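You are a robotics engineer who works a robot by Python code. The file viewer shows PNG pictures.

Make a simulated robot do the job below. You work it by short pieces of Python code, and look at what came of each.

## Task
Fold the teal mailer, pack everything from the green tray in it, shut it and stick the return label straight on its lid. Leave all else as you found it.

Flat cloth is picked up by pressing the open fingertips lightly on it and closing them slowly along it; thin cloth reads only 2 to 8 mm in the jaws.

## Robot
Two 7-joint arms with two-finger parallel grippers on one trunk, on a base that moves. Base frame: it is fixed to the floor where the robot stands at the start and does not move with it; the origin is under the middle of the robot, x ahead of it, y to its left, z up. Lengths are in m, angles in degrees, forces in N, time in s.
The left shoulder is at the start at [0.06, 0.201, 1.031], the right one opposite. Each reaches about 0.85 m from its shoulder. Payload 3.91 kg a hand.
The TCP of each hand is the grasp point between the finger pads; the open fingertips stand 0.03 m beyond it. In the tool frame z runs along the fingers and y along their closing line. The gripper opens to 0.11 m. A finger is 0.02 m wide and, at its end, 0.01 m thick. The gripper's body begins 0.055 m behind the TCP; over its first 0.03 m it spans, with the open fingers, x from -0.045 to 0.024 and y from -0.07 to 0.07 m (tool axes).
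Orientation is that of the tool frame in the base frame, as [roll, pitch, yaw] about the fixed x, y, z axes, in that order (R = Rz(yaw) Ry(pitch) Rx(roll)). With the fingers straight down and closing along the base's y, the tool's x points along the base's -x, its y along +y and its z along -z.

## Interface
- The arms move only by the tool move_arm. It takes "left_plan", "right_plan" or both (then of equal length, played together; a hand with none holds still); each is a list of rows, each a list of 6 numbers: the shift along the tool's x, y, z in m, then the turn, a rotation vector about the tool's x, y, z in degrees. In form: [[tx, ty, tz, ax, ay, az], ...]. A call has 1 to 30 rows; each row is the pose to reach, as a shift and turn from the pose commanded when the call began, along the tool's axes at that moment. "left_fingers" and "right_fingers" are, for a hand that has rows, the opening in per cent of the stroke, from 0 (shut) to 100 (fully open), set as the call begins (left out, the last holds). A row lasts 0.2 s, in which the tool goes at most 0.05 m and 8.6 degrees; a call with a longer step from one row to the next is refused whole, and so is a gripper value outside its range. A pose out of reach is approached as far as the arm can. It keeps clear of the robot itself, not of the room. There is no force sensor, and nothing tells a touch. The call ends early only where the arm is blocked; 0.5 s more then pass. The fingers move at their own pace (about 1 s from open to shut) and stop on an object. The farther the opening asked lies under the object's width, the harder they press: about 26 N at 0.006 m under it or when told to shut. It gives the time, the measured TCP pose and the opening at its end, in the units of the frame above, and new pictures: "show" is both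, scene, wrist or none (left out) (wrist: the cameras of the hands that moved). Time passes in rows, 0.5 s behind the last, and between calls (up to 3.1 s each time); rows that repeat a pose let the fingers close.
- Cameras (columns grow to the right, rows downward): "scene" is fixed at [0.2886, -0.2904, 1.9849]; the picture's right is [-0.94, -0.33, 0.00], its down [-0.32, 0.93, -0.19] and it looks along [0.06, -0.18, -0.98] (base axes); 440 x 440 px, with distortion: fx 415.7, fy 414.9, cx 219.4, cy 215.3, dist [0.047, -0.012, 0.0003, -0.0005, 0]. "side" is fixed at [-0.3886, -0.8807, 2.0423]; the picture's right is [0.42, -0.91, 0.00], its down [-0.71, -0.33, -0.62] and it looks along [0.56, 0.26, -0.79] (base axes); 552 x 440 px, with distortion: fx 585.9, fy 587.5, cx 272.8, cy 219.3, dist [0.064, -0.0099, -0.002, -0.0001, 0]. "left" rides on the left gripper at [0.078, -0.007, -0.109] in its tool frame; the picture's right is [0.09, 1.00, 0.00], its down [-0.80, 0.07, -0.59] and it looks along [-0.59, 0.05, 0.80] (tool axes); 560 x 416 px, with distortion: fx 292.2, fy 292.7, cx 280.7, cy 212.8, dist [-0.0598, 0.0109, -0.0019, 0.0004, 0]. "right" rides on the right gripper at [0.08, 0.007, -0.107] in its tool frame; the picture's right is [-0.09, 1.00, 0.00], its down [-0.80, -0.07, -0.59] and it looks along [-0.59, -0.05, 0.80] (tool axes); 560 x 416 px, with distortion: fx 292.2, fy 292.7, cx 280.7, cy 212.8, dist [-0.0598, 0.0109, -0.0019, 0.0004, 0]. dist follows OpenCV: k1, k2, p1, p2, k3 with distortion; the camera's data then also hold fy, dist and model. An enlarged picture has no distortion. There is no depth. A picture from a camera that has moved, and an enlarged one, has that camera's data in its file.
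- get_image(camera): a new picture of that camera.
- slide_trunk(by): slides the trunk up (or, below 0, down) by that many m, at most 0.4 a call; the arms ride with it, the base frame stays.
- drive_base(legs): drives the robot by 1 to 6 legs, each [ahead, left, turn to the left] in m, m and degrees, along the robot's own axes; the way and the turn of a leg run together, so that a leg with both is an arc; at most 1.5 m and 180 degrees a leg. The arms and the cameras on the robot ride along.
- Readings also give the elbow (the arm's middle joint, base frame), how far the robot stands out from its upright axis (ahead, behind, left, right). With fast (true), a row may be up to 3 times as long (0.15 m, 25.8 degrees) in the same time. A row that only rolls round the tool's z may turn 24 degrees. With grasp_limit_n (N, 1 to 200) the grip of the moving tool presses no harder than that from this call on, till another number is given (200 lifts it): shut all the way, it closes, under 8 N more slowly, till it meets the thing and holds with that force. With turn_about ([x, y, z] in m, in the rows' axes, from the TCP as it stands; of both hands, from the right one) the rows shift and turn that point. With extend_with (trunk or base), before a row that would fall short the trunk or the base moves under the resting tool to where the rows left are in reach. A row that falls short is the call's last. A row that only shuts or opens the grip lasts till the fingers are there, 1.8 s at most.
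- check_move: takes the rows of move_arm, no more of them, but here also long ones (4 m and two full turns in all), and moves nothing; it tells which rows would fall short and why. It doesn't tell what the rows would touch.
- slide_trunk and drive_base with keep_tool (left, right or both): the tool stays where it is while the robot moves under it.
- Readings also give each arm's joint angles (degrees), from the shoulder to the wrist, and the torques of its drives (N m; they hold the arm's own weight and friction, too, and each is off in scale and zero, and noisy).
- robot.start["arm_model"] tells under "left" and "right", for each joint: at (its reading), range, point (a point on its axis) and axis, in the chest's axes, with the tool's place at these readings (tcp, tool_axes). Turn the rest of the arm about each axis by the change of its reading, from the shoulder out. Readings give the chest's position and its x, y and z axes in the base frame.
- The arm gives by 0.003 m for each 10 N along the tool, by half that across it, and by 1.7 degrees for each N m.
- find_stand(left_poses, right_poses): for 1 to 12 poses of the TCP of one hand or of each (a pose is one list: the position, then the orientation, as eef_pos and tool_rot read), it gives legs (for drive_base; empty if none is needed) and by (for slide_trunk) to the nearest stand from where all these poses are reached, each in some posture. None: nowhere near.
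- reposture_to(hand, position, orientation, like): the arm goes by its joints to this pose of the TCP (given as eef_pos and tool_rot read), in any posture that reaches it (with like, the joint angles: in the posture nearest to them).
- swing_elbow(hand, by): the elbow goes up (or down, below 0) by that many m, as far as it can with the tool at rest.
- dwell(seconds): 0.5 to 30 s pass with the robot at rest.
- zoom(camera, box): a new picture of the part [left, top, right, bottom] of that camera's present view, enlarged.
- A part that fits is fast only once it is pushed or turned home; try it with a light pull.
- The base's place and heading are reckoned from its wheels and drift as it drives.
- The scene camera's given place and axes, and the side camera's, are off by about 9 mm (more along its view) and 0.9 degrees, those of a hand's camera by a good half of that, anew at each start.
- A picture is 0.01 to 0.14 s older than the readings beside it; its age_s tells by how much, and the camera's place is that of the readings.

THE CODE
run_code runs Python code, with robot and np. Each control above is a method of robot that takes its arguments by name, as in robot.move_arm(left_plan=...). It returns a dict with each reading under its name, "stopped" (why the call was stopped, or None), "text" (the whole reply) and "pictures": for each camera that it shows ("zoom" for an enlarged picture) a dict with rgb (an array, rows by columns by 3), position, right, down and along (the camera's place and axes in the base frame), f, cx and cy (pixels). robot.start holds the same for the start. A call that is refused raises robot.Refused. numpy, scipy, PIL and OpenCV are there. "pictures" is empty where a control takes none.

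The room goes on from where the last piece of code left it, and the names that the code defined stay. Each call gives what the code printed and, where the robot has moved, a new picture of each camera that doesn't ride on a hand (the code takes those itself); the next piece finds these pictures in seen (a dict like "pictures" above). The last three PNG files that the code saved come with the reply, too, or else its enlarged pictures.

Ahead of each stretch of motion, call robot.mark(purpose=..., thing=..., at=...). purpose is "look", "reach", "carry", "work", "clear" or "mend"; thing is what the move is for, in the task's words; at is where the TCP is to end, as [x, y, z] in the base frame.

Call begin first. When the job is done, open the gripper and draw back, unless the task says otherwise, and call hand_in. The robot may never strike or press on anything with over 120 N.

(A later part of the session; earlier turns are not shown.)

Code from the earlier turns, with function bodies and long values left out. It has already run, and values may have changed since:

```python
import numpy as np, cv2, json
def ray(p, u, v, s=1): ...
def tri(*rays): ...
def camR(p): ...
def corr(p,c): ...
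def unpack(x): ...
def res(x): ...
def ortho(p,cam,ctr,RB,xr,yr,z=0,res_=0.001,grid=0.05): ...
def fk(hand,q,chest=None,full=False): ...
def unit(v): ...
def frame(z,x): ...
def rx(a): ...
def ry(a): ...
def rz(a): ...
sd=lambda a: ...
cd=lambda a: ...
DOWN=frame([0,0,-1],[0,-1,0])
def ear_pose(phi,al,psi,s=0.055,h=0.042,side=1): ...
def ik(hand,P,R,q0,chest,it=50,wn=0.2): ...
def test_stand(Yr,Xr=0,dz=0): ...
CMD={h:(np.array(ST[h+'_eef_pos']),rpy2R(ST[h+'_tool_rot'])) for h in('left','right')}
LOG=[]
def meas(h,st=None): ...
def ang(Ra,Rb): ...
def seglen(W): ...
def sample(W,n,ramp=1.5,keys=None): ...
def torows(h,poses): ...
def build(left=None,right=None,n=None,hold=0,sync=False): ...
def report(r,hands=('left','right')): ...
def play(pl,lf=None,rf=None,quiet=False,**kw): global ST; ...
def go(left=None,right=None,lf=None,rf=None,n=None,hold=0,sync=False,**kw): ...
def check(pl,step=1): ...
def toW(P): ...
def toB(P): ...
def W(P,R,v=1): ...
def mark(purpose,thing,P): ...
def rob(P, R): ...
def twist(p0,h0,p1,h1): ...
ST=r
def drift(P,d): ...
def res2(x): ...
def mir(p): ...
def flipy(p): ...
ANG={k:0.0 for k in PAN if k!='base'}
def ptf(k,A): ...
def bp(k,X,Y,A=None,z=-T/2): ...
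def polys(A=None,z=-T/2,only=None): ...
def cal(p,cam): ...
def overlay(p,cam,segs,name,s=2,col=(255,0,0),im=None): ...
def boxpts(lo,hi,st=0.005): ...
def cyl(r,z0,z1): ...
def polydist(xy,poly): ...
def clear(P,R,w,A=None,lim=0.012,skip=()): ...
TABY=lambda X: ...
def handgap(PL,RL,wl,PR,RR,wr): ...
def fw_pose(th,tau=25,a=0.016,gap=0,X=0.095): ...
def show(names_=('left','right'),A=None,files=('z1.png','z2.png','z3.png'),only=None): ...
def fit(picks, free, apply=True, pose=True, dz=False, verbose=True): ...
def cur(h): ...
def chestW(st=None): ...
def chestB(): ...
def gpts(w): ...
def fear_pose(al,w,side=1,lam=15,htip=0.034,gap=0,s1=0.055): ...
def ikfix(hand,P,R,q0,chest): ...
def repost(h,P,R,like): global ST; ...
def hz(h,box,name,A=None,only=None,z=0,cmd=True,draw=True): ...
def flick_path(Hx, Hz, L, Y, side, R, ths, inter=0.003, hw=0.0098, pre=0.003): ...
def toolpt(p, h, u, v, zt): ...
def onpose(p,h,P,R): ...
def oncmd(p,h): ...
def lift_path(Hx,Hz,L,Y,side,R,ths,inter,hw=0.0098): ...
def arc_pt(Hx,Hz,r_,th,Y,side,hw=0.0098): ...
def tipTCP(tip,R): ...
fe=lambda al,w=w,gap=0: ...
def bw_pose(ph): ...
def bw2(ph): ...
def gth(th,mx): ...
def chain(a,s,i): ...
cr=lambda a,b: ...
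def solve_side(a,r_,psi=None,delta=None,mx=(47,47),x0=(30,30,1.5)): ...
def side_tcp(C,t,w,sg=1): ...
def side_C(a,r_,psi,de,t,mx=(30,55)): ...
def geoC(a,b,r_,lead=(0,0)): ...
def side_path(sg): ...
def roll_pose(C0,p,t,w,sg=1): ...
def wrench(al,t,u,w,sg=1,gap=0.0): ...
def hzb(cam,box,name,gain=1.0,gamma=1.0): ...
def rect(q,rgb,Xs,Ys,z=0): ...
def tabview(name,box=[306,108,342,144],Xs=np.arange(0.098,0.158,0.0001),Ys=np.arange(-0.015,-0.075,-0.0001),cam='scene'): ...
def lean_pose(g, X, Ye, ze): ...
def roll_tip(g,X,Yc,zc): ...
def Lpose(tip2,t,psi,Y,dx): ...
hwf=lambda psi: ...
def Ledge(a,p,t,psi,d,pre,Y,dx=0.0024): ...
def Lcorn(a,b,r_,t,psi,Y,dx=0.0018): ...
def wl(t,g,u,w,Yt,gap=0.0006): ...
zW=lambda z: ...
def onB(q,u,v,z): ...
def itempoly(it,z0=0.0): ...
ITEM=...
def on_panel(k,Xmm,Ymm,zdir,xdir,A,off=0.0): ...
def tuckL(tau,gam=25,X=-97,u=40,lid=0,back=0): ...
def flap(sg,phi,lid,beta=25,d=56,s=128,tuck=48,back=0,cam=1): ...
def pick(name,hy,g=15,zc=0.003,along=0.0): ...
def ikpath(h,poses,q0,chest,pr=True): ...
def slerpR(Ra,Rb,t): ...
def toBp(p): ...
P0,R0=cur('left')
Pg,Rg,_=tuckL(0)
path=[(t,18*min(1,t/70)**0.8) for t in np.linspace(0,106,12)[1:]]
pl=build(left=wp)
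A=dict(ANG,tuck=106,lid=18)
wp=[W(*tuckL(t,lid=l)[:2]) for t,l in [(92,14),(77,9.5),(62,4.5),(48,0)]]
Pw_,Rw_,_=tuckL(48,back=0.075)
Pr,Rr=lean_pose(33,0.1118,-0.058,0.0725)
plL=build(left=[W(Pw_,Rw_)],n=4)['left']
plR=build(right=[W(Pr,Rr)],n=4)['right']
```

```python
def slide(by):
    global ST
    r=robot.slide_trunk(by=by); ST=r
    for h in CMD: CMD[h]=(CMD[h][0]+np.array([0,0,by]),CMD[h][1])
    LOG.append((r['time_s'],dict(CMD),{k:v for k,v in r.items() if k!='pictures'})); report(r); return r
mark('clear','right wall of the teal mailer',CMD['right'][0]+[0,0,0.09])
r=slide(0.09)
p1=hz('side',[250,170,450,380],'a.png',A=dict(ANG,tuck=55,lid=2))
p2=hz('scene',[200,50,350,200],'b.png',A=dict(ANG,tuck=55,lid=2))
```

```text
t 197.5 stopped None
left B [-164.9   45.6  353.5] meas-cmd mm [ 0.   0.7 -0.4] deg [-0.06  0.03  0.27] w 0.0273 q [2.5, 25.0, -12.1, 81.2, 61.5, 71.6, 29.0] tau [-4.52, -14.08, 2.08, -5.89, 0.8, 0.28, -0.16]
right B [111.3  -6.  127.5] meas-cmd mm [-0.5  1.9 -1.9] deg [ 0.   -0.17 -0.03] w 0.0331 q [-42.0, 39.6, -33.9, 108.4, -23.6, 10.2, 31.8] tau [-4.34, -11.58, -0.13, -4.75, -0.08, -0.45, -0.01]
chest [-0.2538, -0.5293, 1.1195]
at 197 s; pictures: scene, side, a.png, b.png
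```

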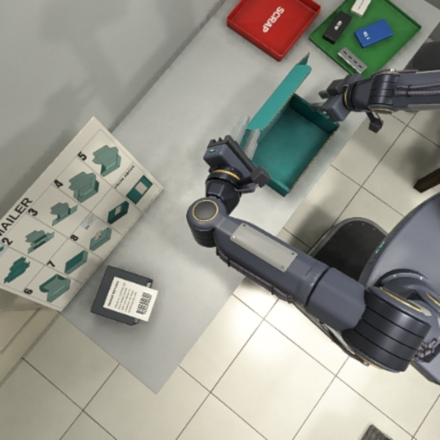

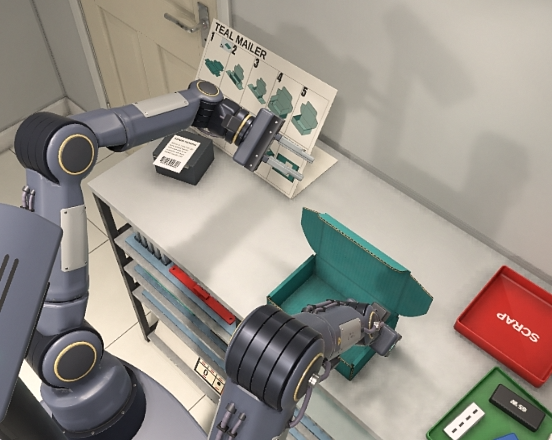

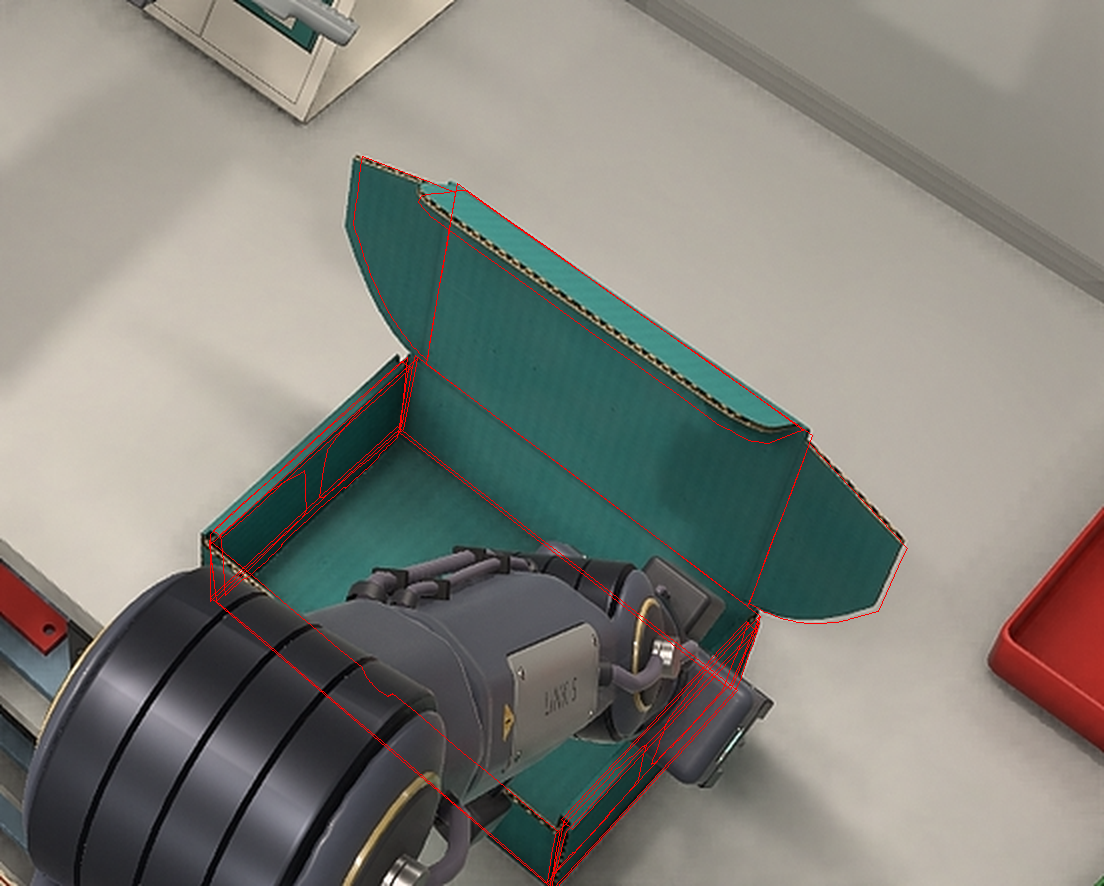

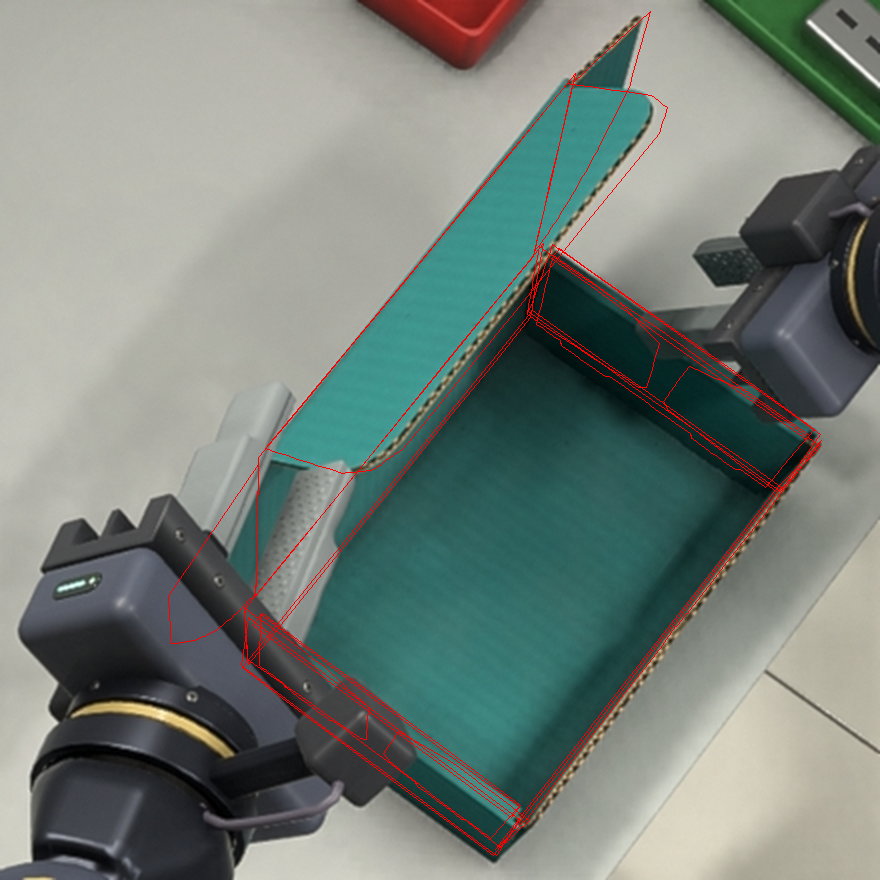

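```python
ANG.update(tuck=51,lid=2)
Pg,Rg=pick('drv',62.8); Ph=Pg-0.05*Rg[:,2]
P0,R0=cur('right')
wp=[W([0.30,-0.01,0.125],slerpR(R0,Rg,0.6)),W(Ph,Rg)]
pl=build(right=wp); print(len(pl['right'])); check(pl)
mark('reach','1 TB drive in the green tray',toW(Pg))
r=play(pl,rf=100*0.078/0.11)
def itemview(name,box=(0,0,560,416),keys=None):
    p=robot.zoom(camera='right',box=list(box))['pictures']['zoom']; p=oncmd(p,'right')
    overlay(p,'right',sum([itempoly(v,0.0005) for k,v in ITEM.items() if keys is None or k in keys],[]),name); return p
pv=itemview('a.png')
```

```text
11
every row is in reach
t 200.8 stopped None
left B [-163.5   44.6  352.5] meas-cmd mm [ 1.5 -0.2 -1.4] deg [-0.1   0.09  0.1 ] w 0.0273 q [2.5, 25.0, -12.1, 81.3, 61.5, 71.5, 28.9] tau [-4.07, -13.51, 2.14, -5.84, 0.9, 0.21, -0.21]
right B [452.3   5.7  82. ] meas-cmd mm [-0.1  0.7 -0.8] deg [-0.17  0.31 -0.05] w 0.0782 q [37.0, 50.6, 20.9, 55.7, -20.4, 68.8, -86.3] tau [-5.73, -19.96, 3.56, -5.03, 0.28, 0.02, 0.06]
chest [-0.2544, -0.5306, 1.119]
at 201 s; pictures: scene, side, a.png
```

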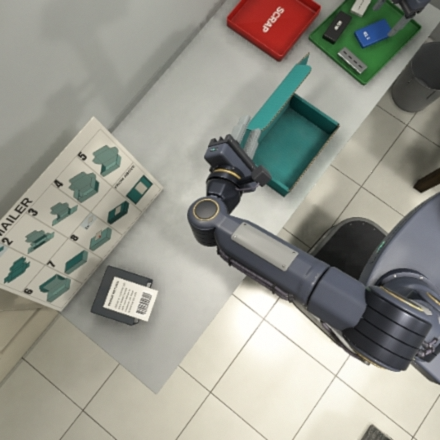

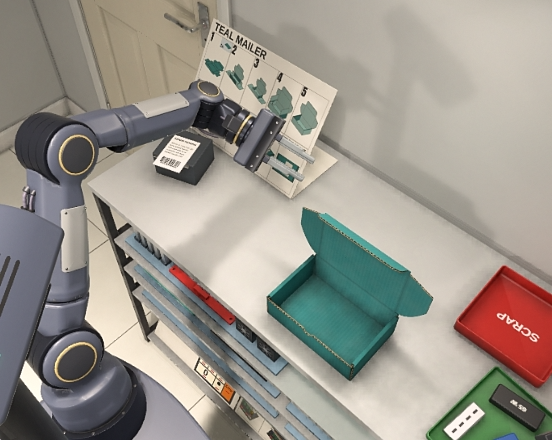

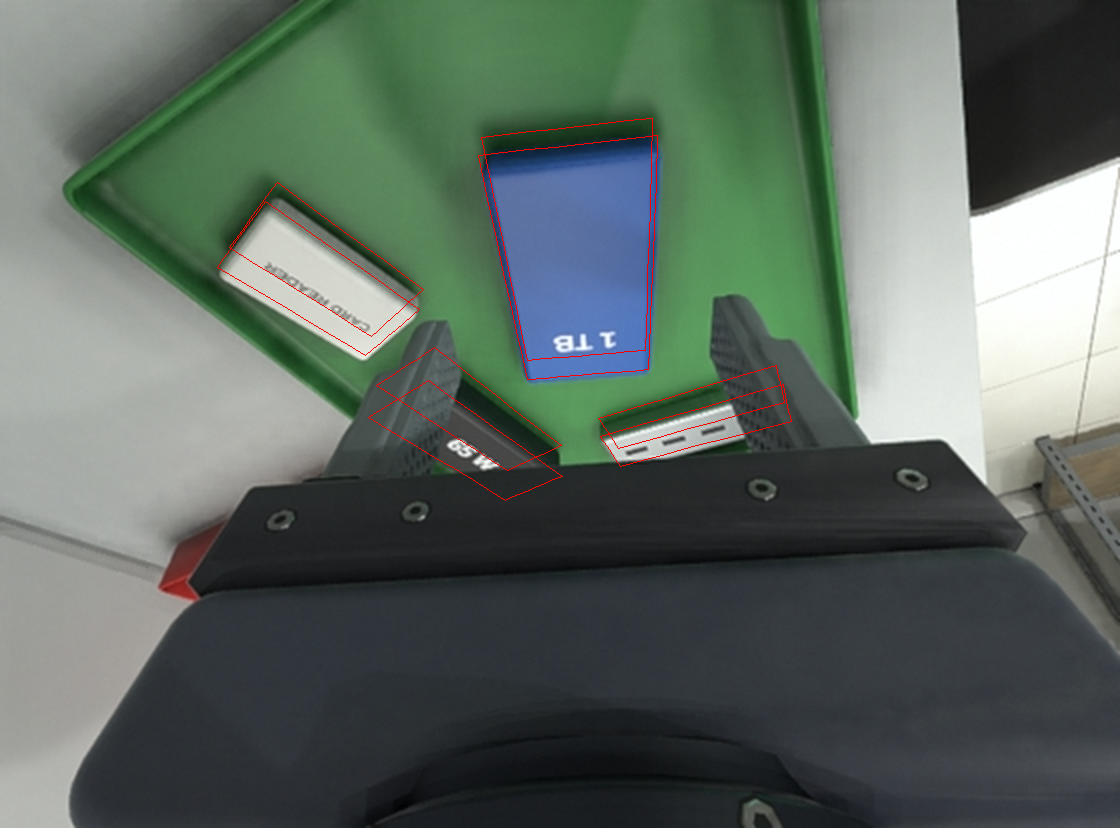

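```python
pv=itemview('a.png',(190,40,400,250))
p2=robot.zoom(camera='scene',box=[335,0,405,70])['pictures']['zoom']; overlay(p2,'scene',sum([itempoly(v,0.0005) for k,v in ITEM.items()],[]),'b.png')
p1=hzb('side',[255,240,415,390],'c.png',gain=1.2,gamma=0.8)
```

```text
at 201 s; pictures: a.png, b.png, c.png
```

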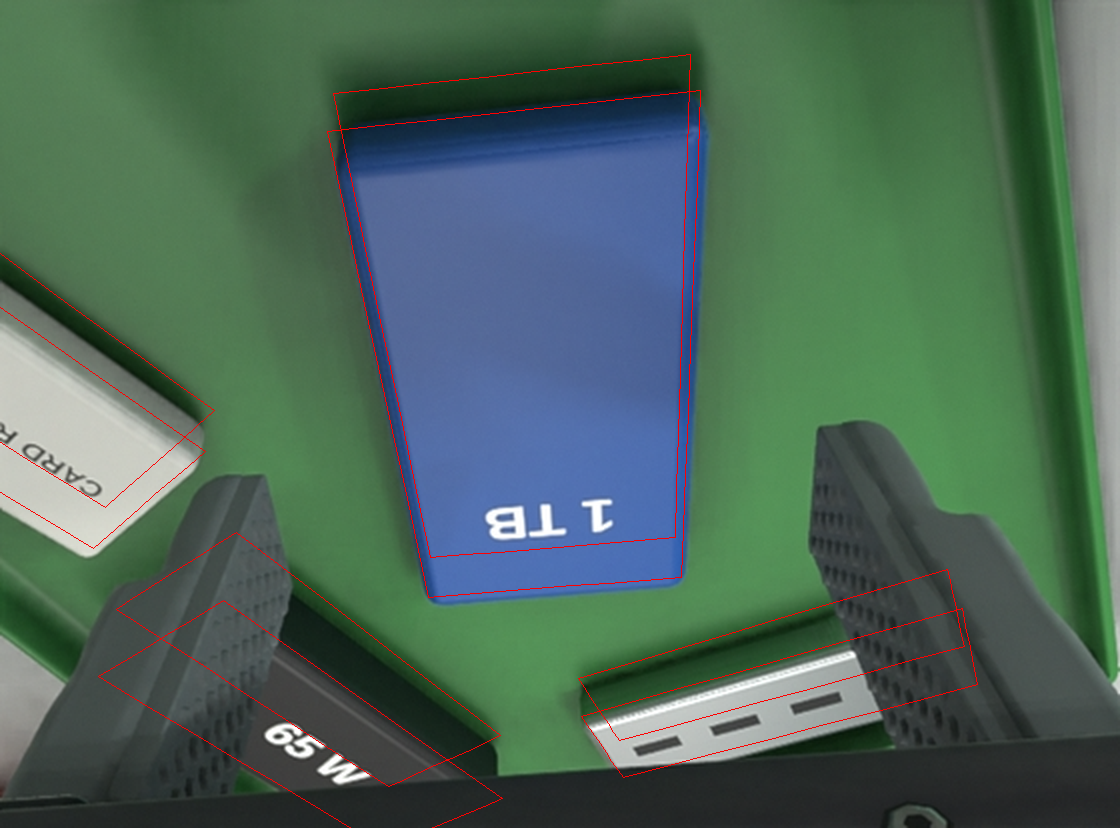

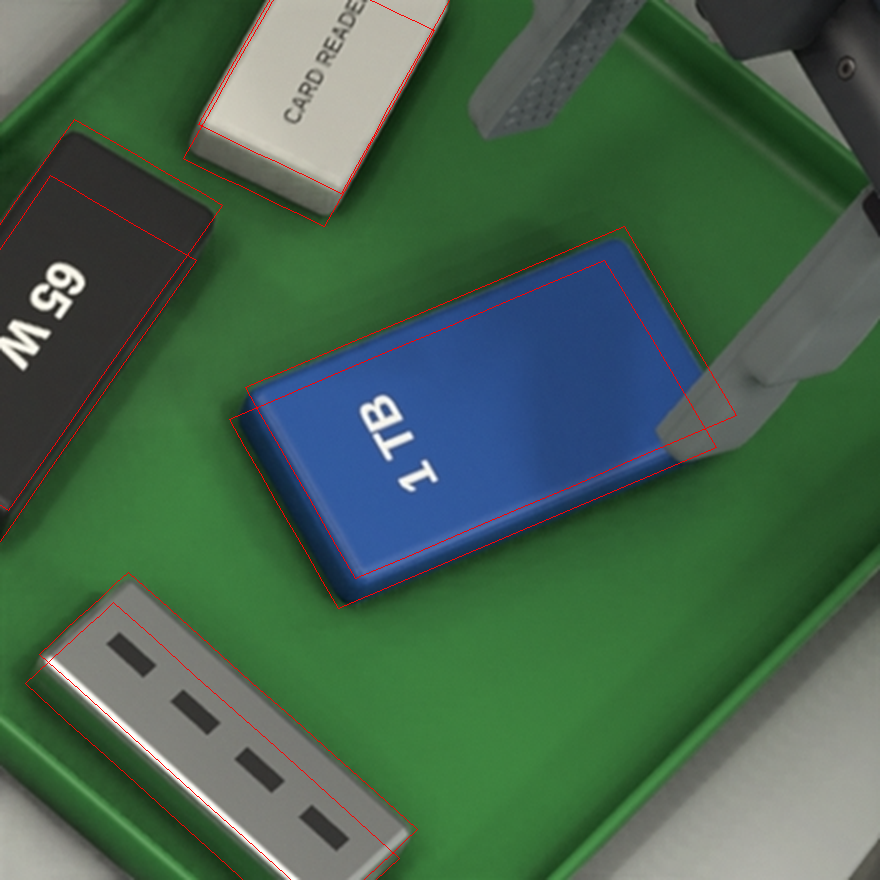

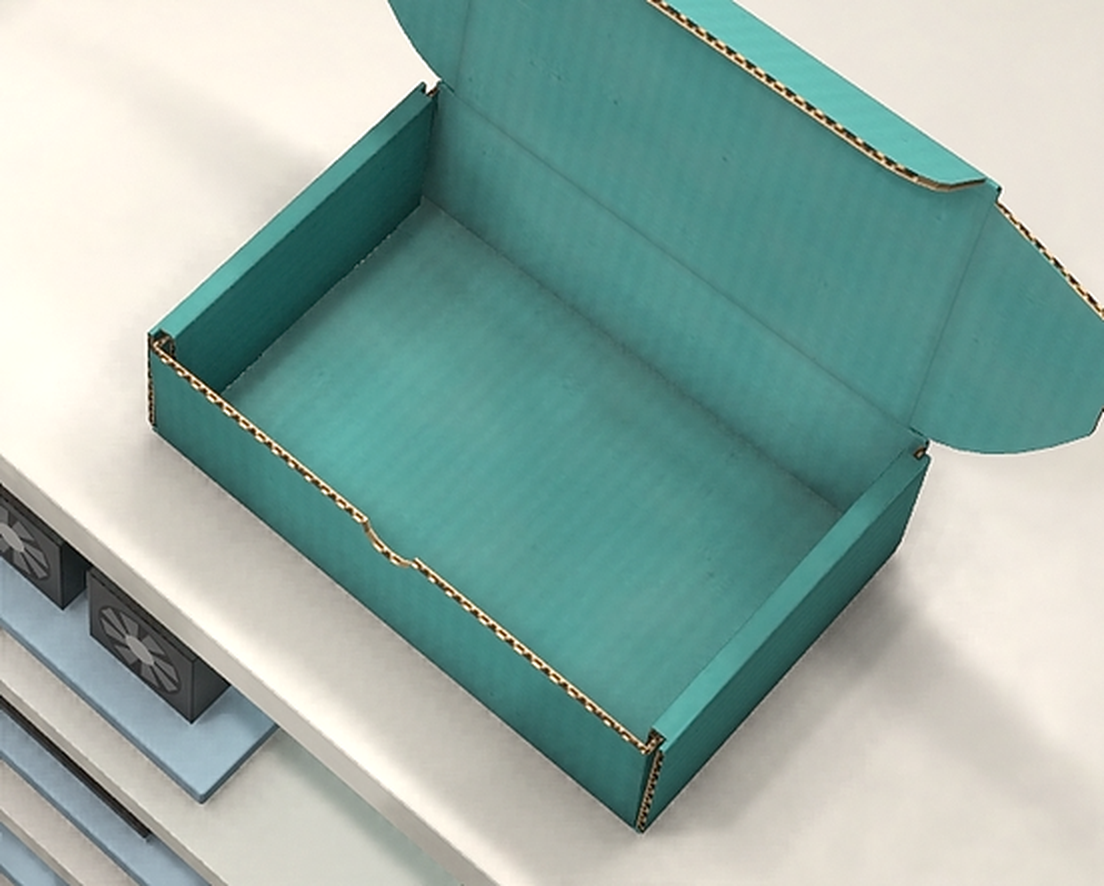

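```python
qh,qs=cal(pv,'right'),cal(p2,'scene')
for k,a,b in [('port1',(657,746),(131,655)),('port2',(735,725),(195,712)),('port3',(816,703),(260,770)),('B',(505,523),(380,412)),('1',(598,516),(417,476)),('C',(88,487),(294,116)),('6',(283,733),(66,279))]:
    t=tri(ray(qh,*a,2),ray(qs,*b,2)); print(k,np.round(1000*toB(t[0]),1),np.round(t[1],4))
print([np.round(1000*onB(qh,u,v,0.011)[:2],1) for u,v in [(338,168),(708,128),(687,584),(427,607)]])
print([np.round(1000*onB(qh,u,v,0.002)[:2],1) for u,v in [(345,128),(697,92)]])
```

```text
port1 [329.8  42.3  15. ] [0.0008 0.0008]
port2 [326.9  22.5  15. ] [0.0008 0.0008]
port3 [324.1   2.7  14.9] [0.0009 0.0009]
B [415.6  32.5  15.8] [0.0008 0.0008]
1 [407.1  16.5  15.8] [0.0008 0.0008]
C [466.9  92.   16.2] [0.0009 0.0009]
6 [393.9 107.9  22.6] [0.0007 0.0007]
[array([487. ,  17.4]), array([461.8, -31.9]), array([374.9,  12.9]), array([400.2,  63.4])]
[array([488.1,  15.9]), array([463.1, -32. ])]
at 201 s; pictures: none, as the robot has not moved
```

```python
ITEM['drv'].update(c=(0.433,0.0147),yaw=-27.4,L=0.096,W=0.055,H=0.015)
ITEM['hub'].update(c=(0.3258,0.0125),H=0.0145); ITEM['chg'].update(c=(0.383,0.1075),H=0.022); ITEM['rdr'].update(c=(0.4845,0.095),H=0.0155)
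def smooth(h,wps,r=0.04):
    pts_=[(CMD[h][0],CMD[h][1],1)]+list(wps); out=[]
    mix=lambda a,b,t:(a[0]+(b[0]-a[0])*t,slerpR(a[1],b[1],t))
    for a,b,c in zip(pts_[:-2],pts_[1:-1],pts_[2:]):
        ta=min(0.5,r/max(1e-6,np.linalg.norm(b[0]-a[0]))); tc=min(0.5,r/max(1e-6,np.linalg.norm(c[0]-b[0])))
        A_,C_=mix(b,a,ta),mix(b,c,tc)
        for t in(0,0.25,0.5,0.75,1):
            p=mix(mix(A_,b,t),mix(b,C_,t),t); out.append((p[0],p[1],b[2]+(c[2]-b[2])*max(0,t-0.125)))
    out.append(pts_[-1]); res=[out[0]]
    for o in out[1:]:
        if np.linalg.norm(o[0]-res[-1][0])>1e-5 or ang(o[1],res[-1][1])>1e-2: res.append(o)
    return res
def place(X,Y,zc=0.0023,g=15):
    R=rx(g)@DOWN; tip=np.array([X,Y+0.002,zc+0.01*sd(g)]); return tip-0.03*R[:,2],R
def pathclear(pl,h,w,A=None,lim=0.015,skip=()):
    for p in pl[h]:
        P,R=toBp(p); print(np.round(P*1000),{k:float(v) for k,v in clear(P,R,w,A,lim=lim,skip=skip).items()})
Pg,Rg=pick('drv',62.6,zc=0.0045)
mark('reach','1 TB drive in the green tray',toW(Pg))
r=go(right=[W(Pg,Rg,0.5)])
r=go(right=[W(Pg,Rg)],n=1,rf=0)
Pp,Rp=place(-0.055,0.008)
wp=smooth('right',[W(Pg+[-0.003,0,0.06],Rg,0.7),W([0.2,-0.02,0.13],slerpR(Rg,Rp,0.75)),W(Pp-0.098*Rp[:,2],Rp),W(Pp,Rp,0.55)],0.035)
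plC=build(right=wp); pathclear(plC,'right',0.055); check(plC)
pv=itemview('a.png',keys=['drv'])
```

```text
t 202.1 stopped None
left B [-163.4   44.5  352.6] meas-cmd mm [ 1.6 -0.4 -1.3] deg [-0.14 -0.03  0.27] w 0.0273 q [2.5, 24.9, -12.1, 81.3, 61.5, 71.5, 28.9] tau [-4.06, -13.79, 2.13, -5.88, 0.88, 0.2, -0.21]
right B [438.5  12.4  36. ] meas-cmd mm [ 0.4  0.4 -0.1] deg [-0.08  0.27  0.13] w 0.0782 q [36.4, 54.7, 19.9, 57.3, -21.3, 63.1, -85.3] tau [-5.76, -19.05, 3.38, -4.46, 0.26, 0.04, 0.04]
chest [-0.2545, -0.5306, 1.119]
t 203.6 stopped None
left B [-163.5   44.6  352.5] meas-cmd mm [ 1.5 -0.2 -1.4] deg [-0.22  0.1   0.23] w 0.0273 q [2.5, 24.9, -12.1, 81.3, 61.5, 71.5, 28.9] tau [-4.08, -13.67, 2.05, -5.77, 0.89, 0.2, -0.21]
right B [438.2  12.7  35.9] meas-cmd mm [ 0.   0.7 -0.2] deg [0.09 0.18 0.17] w 0.0552 q [36.4, 54.7, 19.8, 57.4, -21.3, 63.0, -85.3] tau [-5.6, -19.69, 3.59, -4.54, 0.25, -0.11, 0.03]
chest [-0.2544, -0.5307, 1.119]
[438.  12.  45.] {}
[436.  12.  71.] {}
[417.  10.  96.] {}
[382.   5. 104.] {}
[346.  -0. 109.] {}
[311.  -5. 114.] {}
[275. -10. 119.] {}
[239. -15. 124.] {}
[200. -19. 129.] {}
[160. -20. 130.] {}
[120. -21. 130.] {}
[ 80. -21. 129.] {}
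[ 40. -22. 129.] {}
[  0. -22. 129.] {}
[-38. -22. 125.] {}
[-54. -16. 104.] {}
[-55. -11.  82.] {('fp', 'sL'): 13.9, ('fp', 'iL'): 12.8}
[-55.  -5.  60.] {('fp', 'sL'): 13.9, ('fp', 'iL'): 12.8}
[-55.   0.  41.] {('fp', 'table'): 11.9, ('fp', 'base'): 9.4, ('fp', 'sL'): 13.9, ('fp', 'iL'): 12.8, ('fm', 'table'): 11.9, ('fm', 'base'): 9.4}
[-55.   2.  34.] {('body', 'oL'): 13.8, ('body', 'sL'): 11.9, ('body', 'iL'): 13.1, ('fp', 'table'): 4.8, ('fp', 'base'): 2.3, ('fp', 'sL'): 13.9, ('fp', 'iL'): 12.8, ('fm', 'table'): 4.8, ('fm', 'base'): 2.3}
every row is in reach
at 204 s; pictures: scene, side, a.png
```

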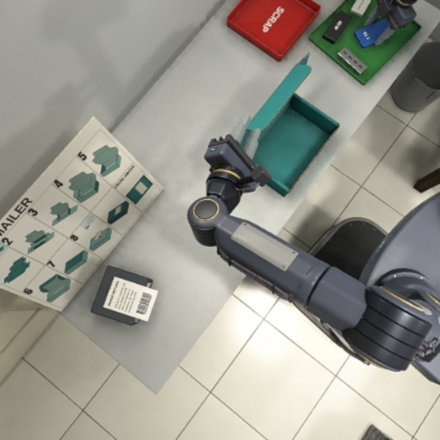

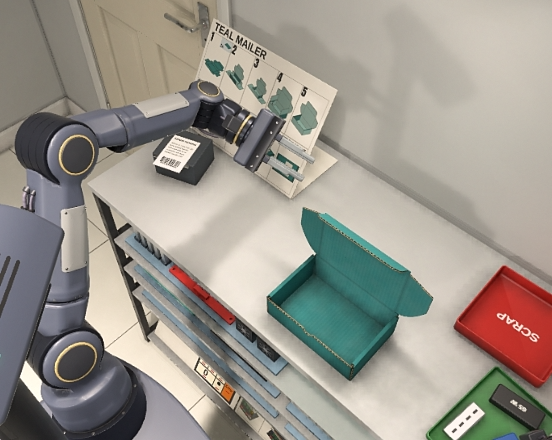

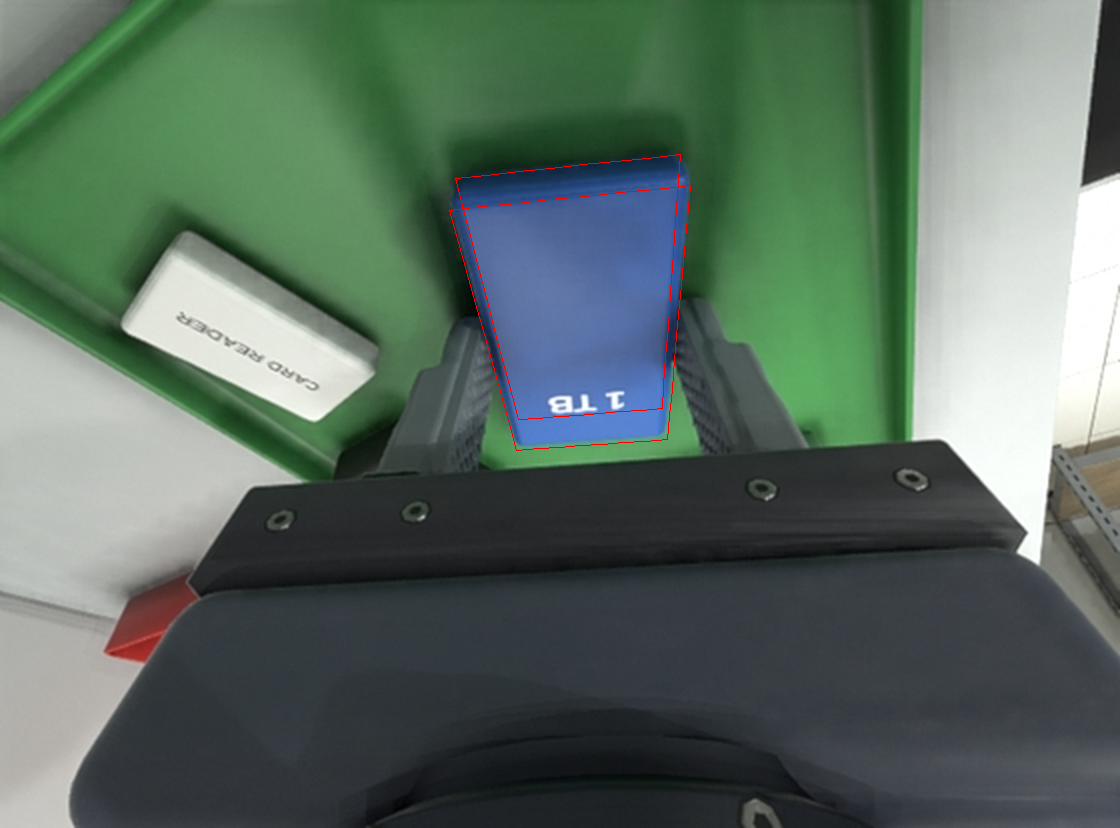

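```python
Pp,Rp=place(-0.055,0.008,zc=0.003)
wp=smooth('right',[W(Pg+[-0.003,0,0.06],Rg,0.7),W([0.2,-0.02,0.13],slerpR(Rg,Rp,0.75)),W(Pp-0.098*Rp[:,2],Rp),W(Pp,Rp,0.5)],0.035)
mark('carry','1 TB drive',toW(Pp))
r=go(right=wp)
ITEM['drv'].update(c=(-0.055,0.008),yaw=90,H=0.0125)
pv=itemview('a.png',keys=['drv'])
p2=robot.zoom(camera='scene',box=[220,70,350,200])['pictures']['zoom']; overlay(p2,'scene',itempoly(ITEM['drv']),'b.png');
```

```text
t 208.7 stopped None
left B [-164.7   43.7  353.6] meas-cmd mm [ 0.3 -1.2 -0.3] deg [-0.14 -0.03  0.17] w 0.0273 q [2.5, 25.0, -12.1, 81.3, 61.5, 71.5, 28.9] tau [-3.99, -13.37, 2.1, -5.8, 0.88, 0.19, -0.2]
right B [-55.5   2.4  35.5] meas-cmd mm [-0.5  0.2  0.9] deg [0.1  0.29 0.15] w 0.0552 q [-35.6, 62.5, -8.6, 81.4, -27.9, 35.9, 47.3] tau [-4.68, -16.58, 0.8, -3.74, -0.28, -0.04, 0.0]
chest [-0.2543, -0.5292, 1.1207]
at 209 s; pictures: scene, side, a.png, b.png
```

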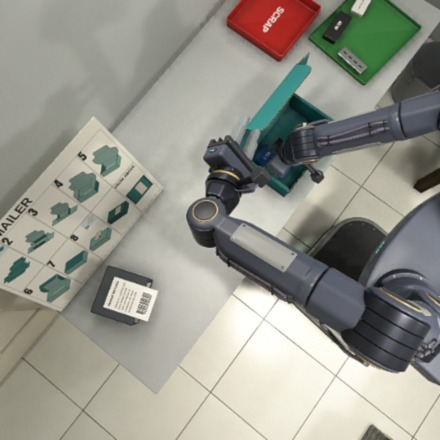

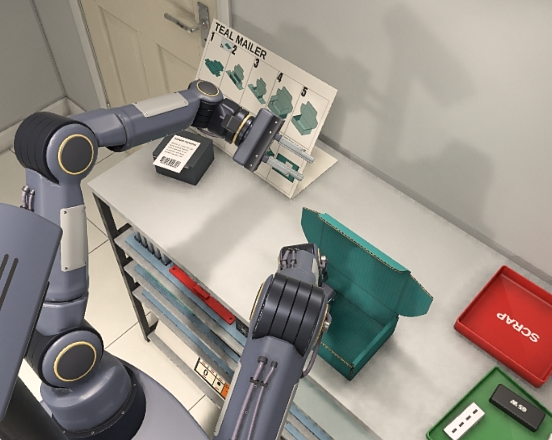

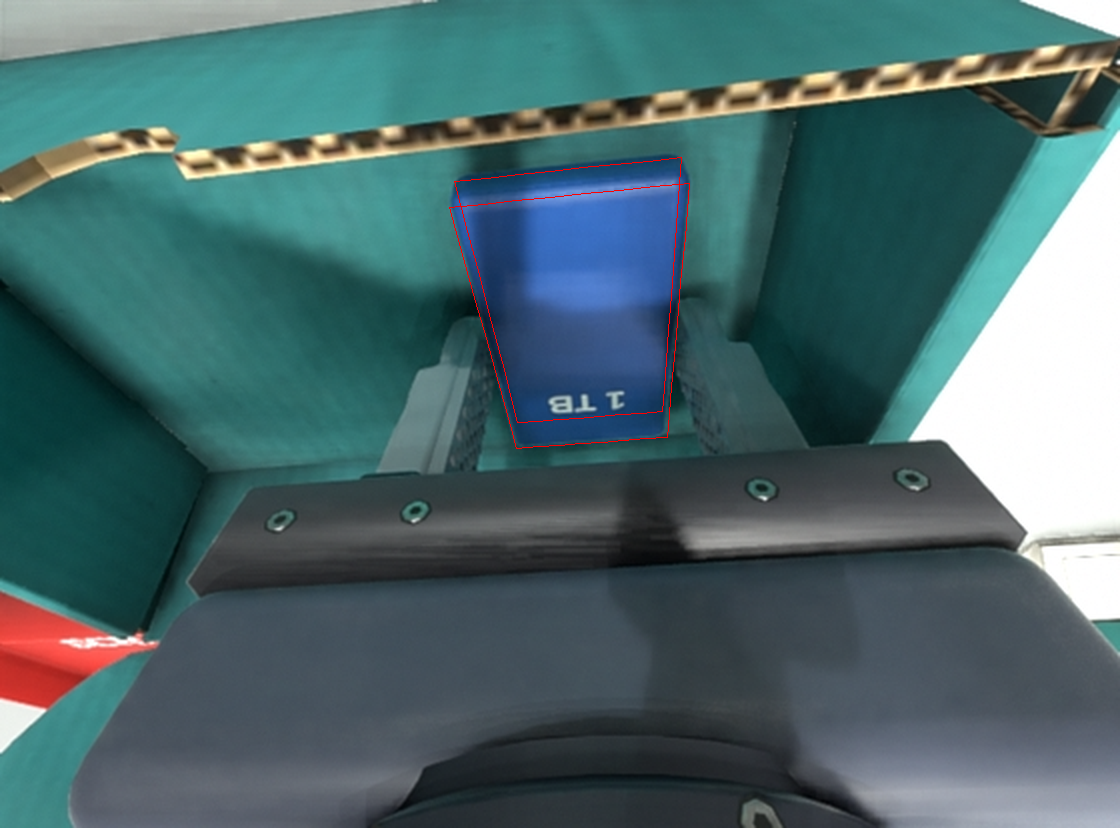

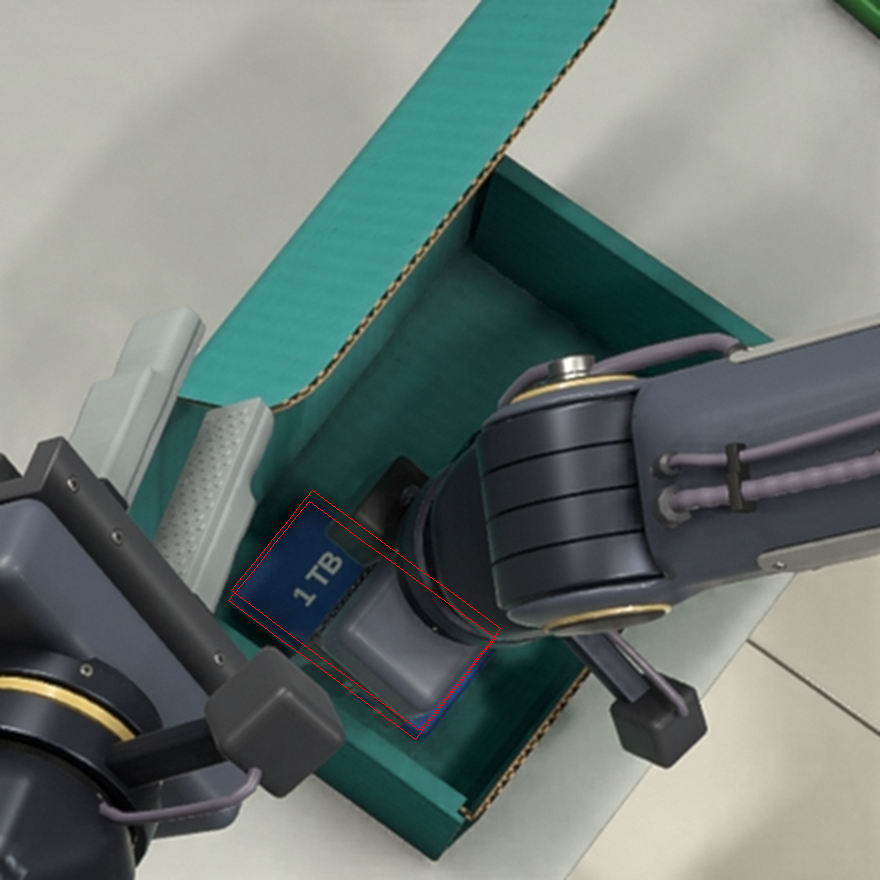

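```python
def fingerprints(P,R,w,z=(0.03,0.018)):
    out=[]
    for s in(1,-1):
        for zt in z: out.append([toW(P+R@np.array([x,s*y,zt])) for x,y in[(-.01,w/2),(.01,w/2),(.01,w/2+.01),(-.01,w/2+.01),(-.01,w/2)]])
    return out
segs=[]
for k,hy,w in(('chg',-86.1,0.052),('hub',-8.1,0.042),('rdr',-81,0.050)):
    segs+=fingerprints(*pick(k,hy,zc=0.004),w)+itempoly(ITEM[k],0.001)[1:]
p=robot.zoom(camera='scene',box=[305,0,395,90])['pictures']['zoom']; overlay(p,'scene',segs,'a.png')
p=robot.zoom(camera='side',box=[430,355,552,440])['pictures']['zoom']; overlay(p,'side',segs,'b.png');
```

```text
at 209 s; pictures: a.png, b.png
```

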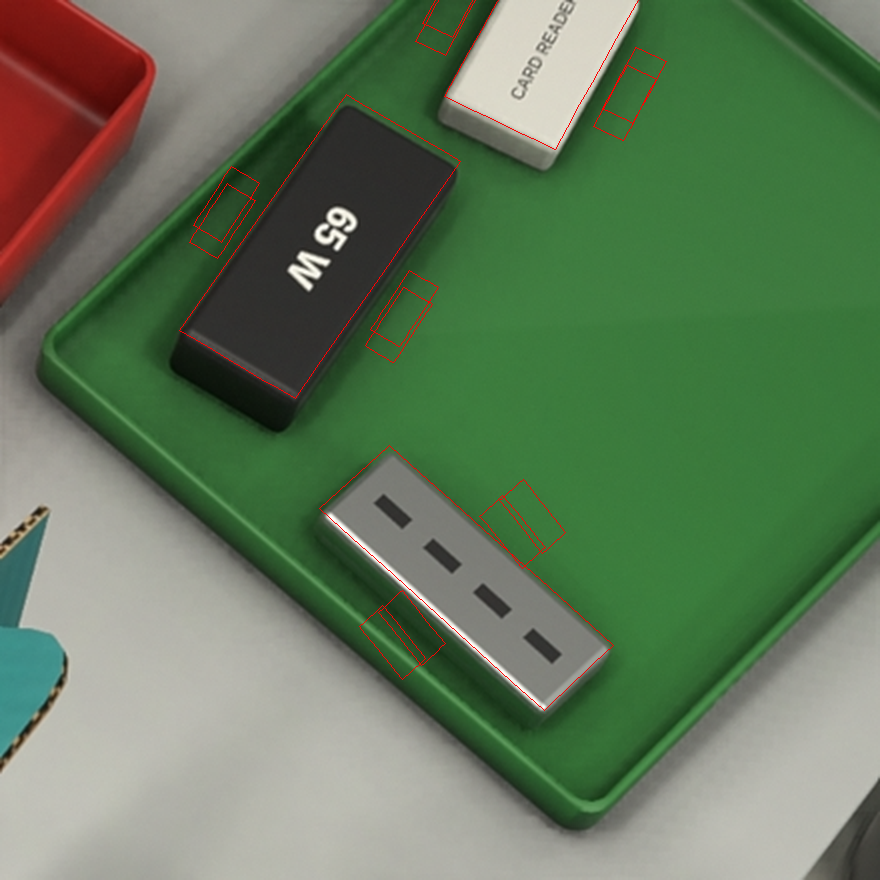

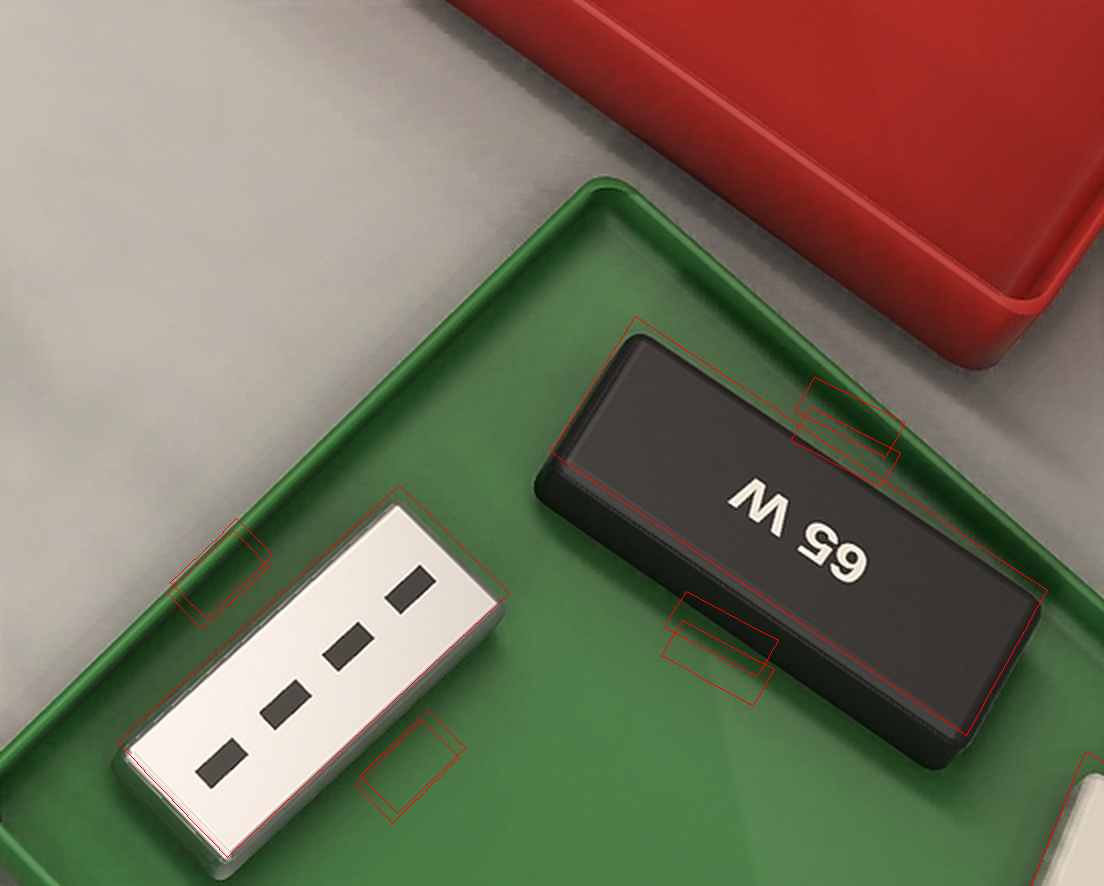

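```python
P0,R0=cur('right')
Pg,Rg=pick('chg',-86.1,zc=0.005); Pg=Pg+[0,-0.002,0]; Ph=Pg+[-0.008,0,0.055]
wp=smooth('right',[W(P0-0.098*R0[:,2],R0,0.8),W([0.17,-0.02,0.13],slerpR(R0,Rg,0.3)),W([0.30,0.05,0.125],slerpR(R0,Rg,0.7)),W(Ph,Rg)],0.035)
pl=build(right=wp); pl['right']=[CMD['right']]*2+pl['right']; pathclear(pl,'right',0.066,lim=0.02); r=check(pl)
```

```text
[-55.   2.  35.] {('body', 'eFL'): 17.0, ('body', 'oL'): 14.5, ('body', 'sL'): 12.6, ('body', 'iL'): 13.8, ('fp', 'table'): 5.5, ('fp', 'base'): 3.0, ('fp', 'eBL'): 10.8, ('fp', 'eFL'): 10.8, ('fp', 'oL'): 14.1, ('fp', 'sL'): 8.4, ('fp', 'iL'): 7.3, ('fm', 'table'): 5.5, ('fm', 'base'): 3.0}
[-55.   2.  35.] {('body', 'eFL'): 17.0, ('body', 'oL'): 14.5, ('body', 'sL'): 12.6, ('body', 'iL'): 13.8, ('fp', 'table'): 5.5, ('fp', 'base'): 3.0, ('fp', 'eBL'): 10.8, ('fp', 'eFL'): 10.8, ('fp', 'oL'): 14.1, ('fp', 'sL'): 8.4, ('fp', 'iL'): 7.3, ('fm', 'table'): 5.5, ('fm', 'base'): 3.0}
[-55.  -1.  45.] {('fp', 'table'): 15.8, ('fp', 'base'): 13.3, ('fp', 'eBL'): 10.8, ('fp', 'eFL'): 10.8, ('fp', 'oL'): 14.1, ('fp', 'sL'): 8.4, ('fp', 'iL'): 7.3, ('fm', 'table'): 15.8, ('fm', 'base'): 13.3}
[-55.  -8.  73.] {('fp', 'eBL'): 13.8, ('fp', 'eFL'): 11.0, ('fp', 'oL'): 14.1, ('fp', 'sL'): 8.4, ('fp', 'iL'): 7.3}
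[-54. -17. 105.] {('fp', 'oL'): 19.4, ('fp', 'sL'): 13.7, ('fp', 'iL'): 12.8}
[-31. -22. 128.] {}
[  9. -22. 129.] {}
[ 49. -22. 130.] {}
[ 89. -21. 130.] {}
[129. -21. 130.] {}
[169. -16. 130.] {}
[201.  -3. 129.] {}
[228.  11. 128.] {}
[255.  26. 127.] {}
[282.  41. 125.] {}
[305.  56. 120.] {}
[326.  71. 112.] {}
[345.  86. 103.] {}
[363. 100.  95.] {}
[369. 105.  92.] {}
every row is in reach
at 209 s; pictures: scene, side
```

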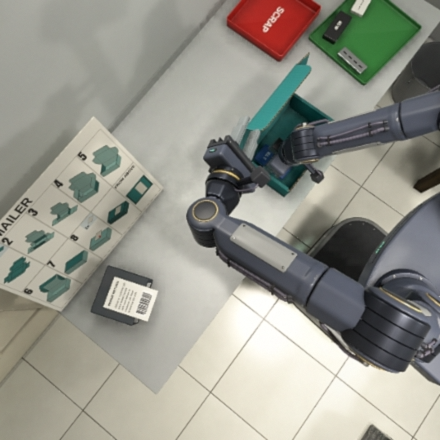

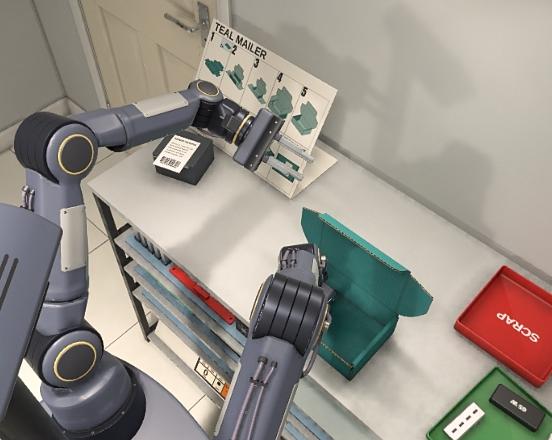

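```python
mark('clear','1 TB drive',CMD['right'][0])
r=play({'right':[CMD['right']]},rf=100*0.066/0.11,quiet=True); print(r['right_grip_width'])
mark('reach','65 W charger in the green tray',toW(Pg))
r=go(right=wp)
p=robot.zoom(camera='right',box=[120,0,440,240])['pictures']['zoom']; p=oncmd(p,'right'); pv=p
overlay(p,'right',fingerprints(Pg,Rg,0.052)+itempoly(ITEM['chg'],0.001)+itempoly(ITEM['rdr'],0.001),'a.png');
```

```text
0.0663
t 213.6 stopped None
left B [-164.9   45.   352.7] meas-cmd mm [ 0.   0.1 -1.2] deg [-0.14 -0.03  0.17] w 0.0273 q [2.6, 24.9, -12.1, 81.5, 61.6, 71.5, 28.7] tau [-4.06, -13.19, 2.09, -6.07, 0.88, 0.25, -0.18]
right B [370.3 106.2  91.1] meas-cmd mm [ 1.   1.  -0.5] deg [-0.02  0.3   0.07] w 0.0663 q [-1.8, 65.1, -28.1, 40.1, -9.1, 69.5, 74.9] tau [-6.97, -20.19, -0.47, -5.99, -0.29, -0.19, -0.02]
chest [-0.2542, -0.5294, 1.1209]
at 214 s; pictures: scene, side, a.png
```

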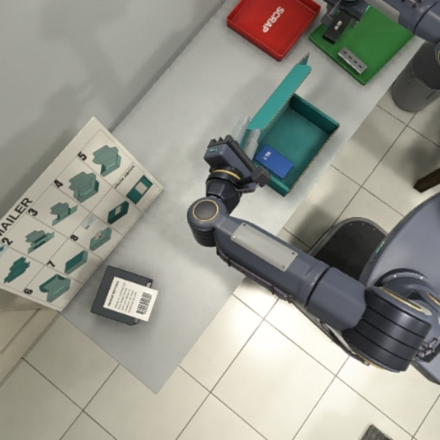

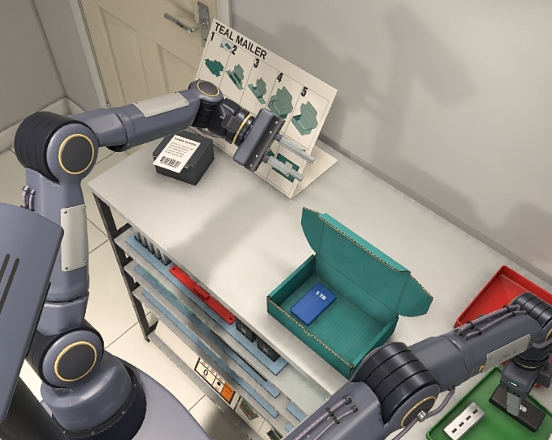

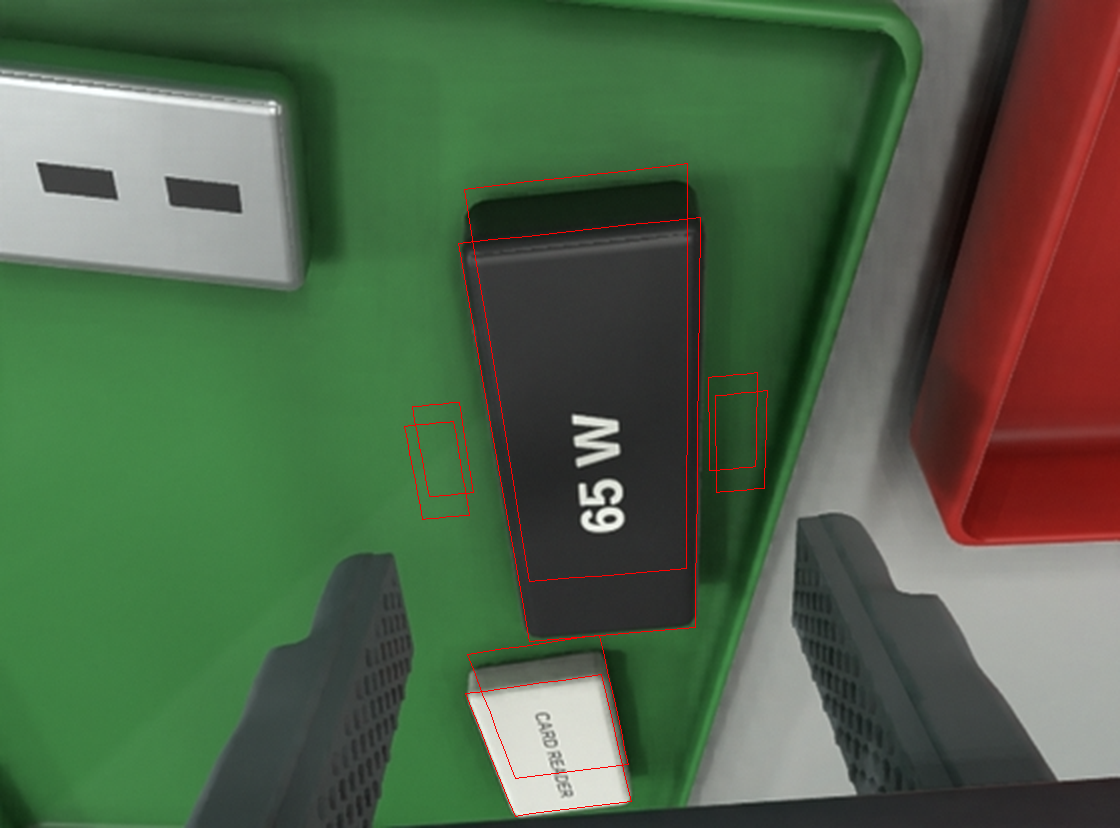

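```python
Pg=Pg+[-0.001,0.0002,0]
r=go(right=[W(Pg,Rg)],n=6,rf=100*0.050/0.11)
e=toB(meas('right')[0])-Pg
assert abs(e[2])<0.002
r=play({'right':[CMD['right']]},rf=0,quiet=True); print('w',r['right_grip_width'])
assert 0.035<r['right_grip_width']<0.045
Pp,Rp=place(0.012,0.006,zc=0.0035)
wp=smooth('right',[W(Pg+[-0.008,-0.005,0.06],Rg,0.7),W([0.29,0.04,0.125],slerpR(Rg,Rp,0.35)),W([0.18,-0.022,0.132],slerpR(Rg,Rp,0.75)),W(Pp-0.098*Rp[:,2],Rp),W(Pp,Rp,0.5)],0.035)
plC=build(right=wp); pathclear(plC,'right',0.04,lim=0.03); r=robot.check_move(right_plan=torows('right',plC['right'])); print(r['text'])
pv=itemview('a.png',keys=['chg'])
```

```text
t 215.8 stopped None
left B [-164.9   45.1  352.7] meas-cmd mm [ 0.1  0.2 -1.2] deg [-0.14 -0.03  0.17] w 0.0273 q [2.6, 24.9, -12.1, 81.5, 61.6, 71.5, 28.7] tau [-4.03, -13.52, 2.07, -5.81, 0.88, 0.2, -0.22]
right B [377.2 105.1  37.2] meas-cmd mm [ 1.  -0.2  0.6] deg [-0.12  0.29  0.05] w 0.0503 q [0.5, 69.5, -27.8, 40.7, -8.7, 64.1, 75.5] tau [-7.15, -20.38, -0.66, -5.64, -0.29, -0.2, 0.05]
chest [-0.2542, -0.5295, 1.1209]
w 0.0416
[375. 105.  46.] {('fp', 'table'): 17.0, ('fm', 'table'): 17.0}
[371. 102.  72.] {}
[357.  91.  97.] {}
[338.  77. 108.] {}
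[319.  62. 114.] {}
[299.  48. 121.] {}
[278.  34. 125.] {}
[255.  20. 127.] {}
[232.   7. 129.] {}
[208.  -6. 130.] {}
[180. -17. 131.] {}
[141. -23. 131.] {}
[100. -23. 131.] {}
[ 58. -24. 130.] {}
[ 23. -23. 122.] {}
[ 13. -17. 100.] {}
[ 12. -12.  80.] {}
[12. -6. 60.] {('fp', 'base'): 28.3, ('fm', 'base'): 28.3}
[12. -2. 42.] {('fp', 'table'): 12.6, ('fp', 'base'): 10.1, ('fm', 'table'): 12.6, ('fm', 'base'): 10.1}
[12.  0. 35.] {('body', 'iR'): 29.9, ('fp', 'table'): 6.0, ('fp', 'base'): 3.5, ('fm', 'table'): 6.0, ('fm', 'base'): 3.5}
every row is in reach
at 217 s; pictures: scene, side, a.png
```

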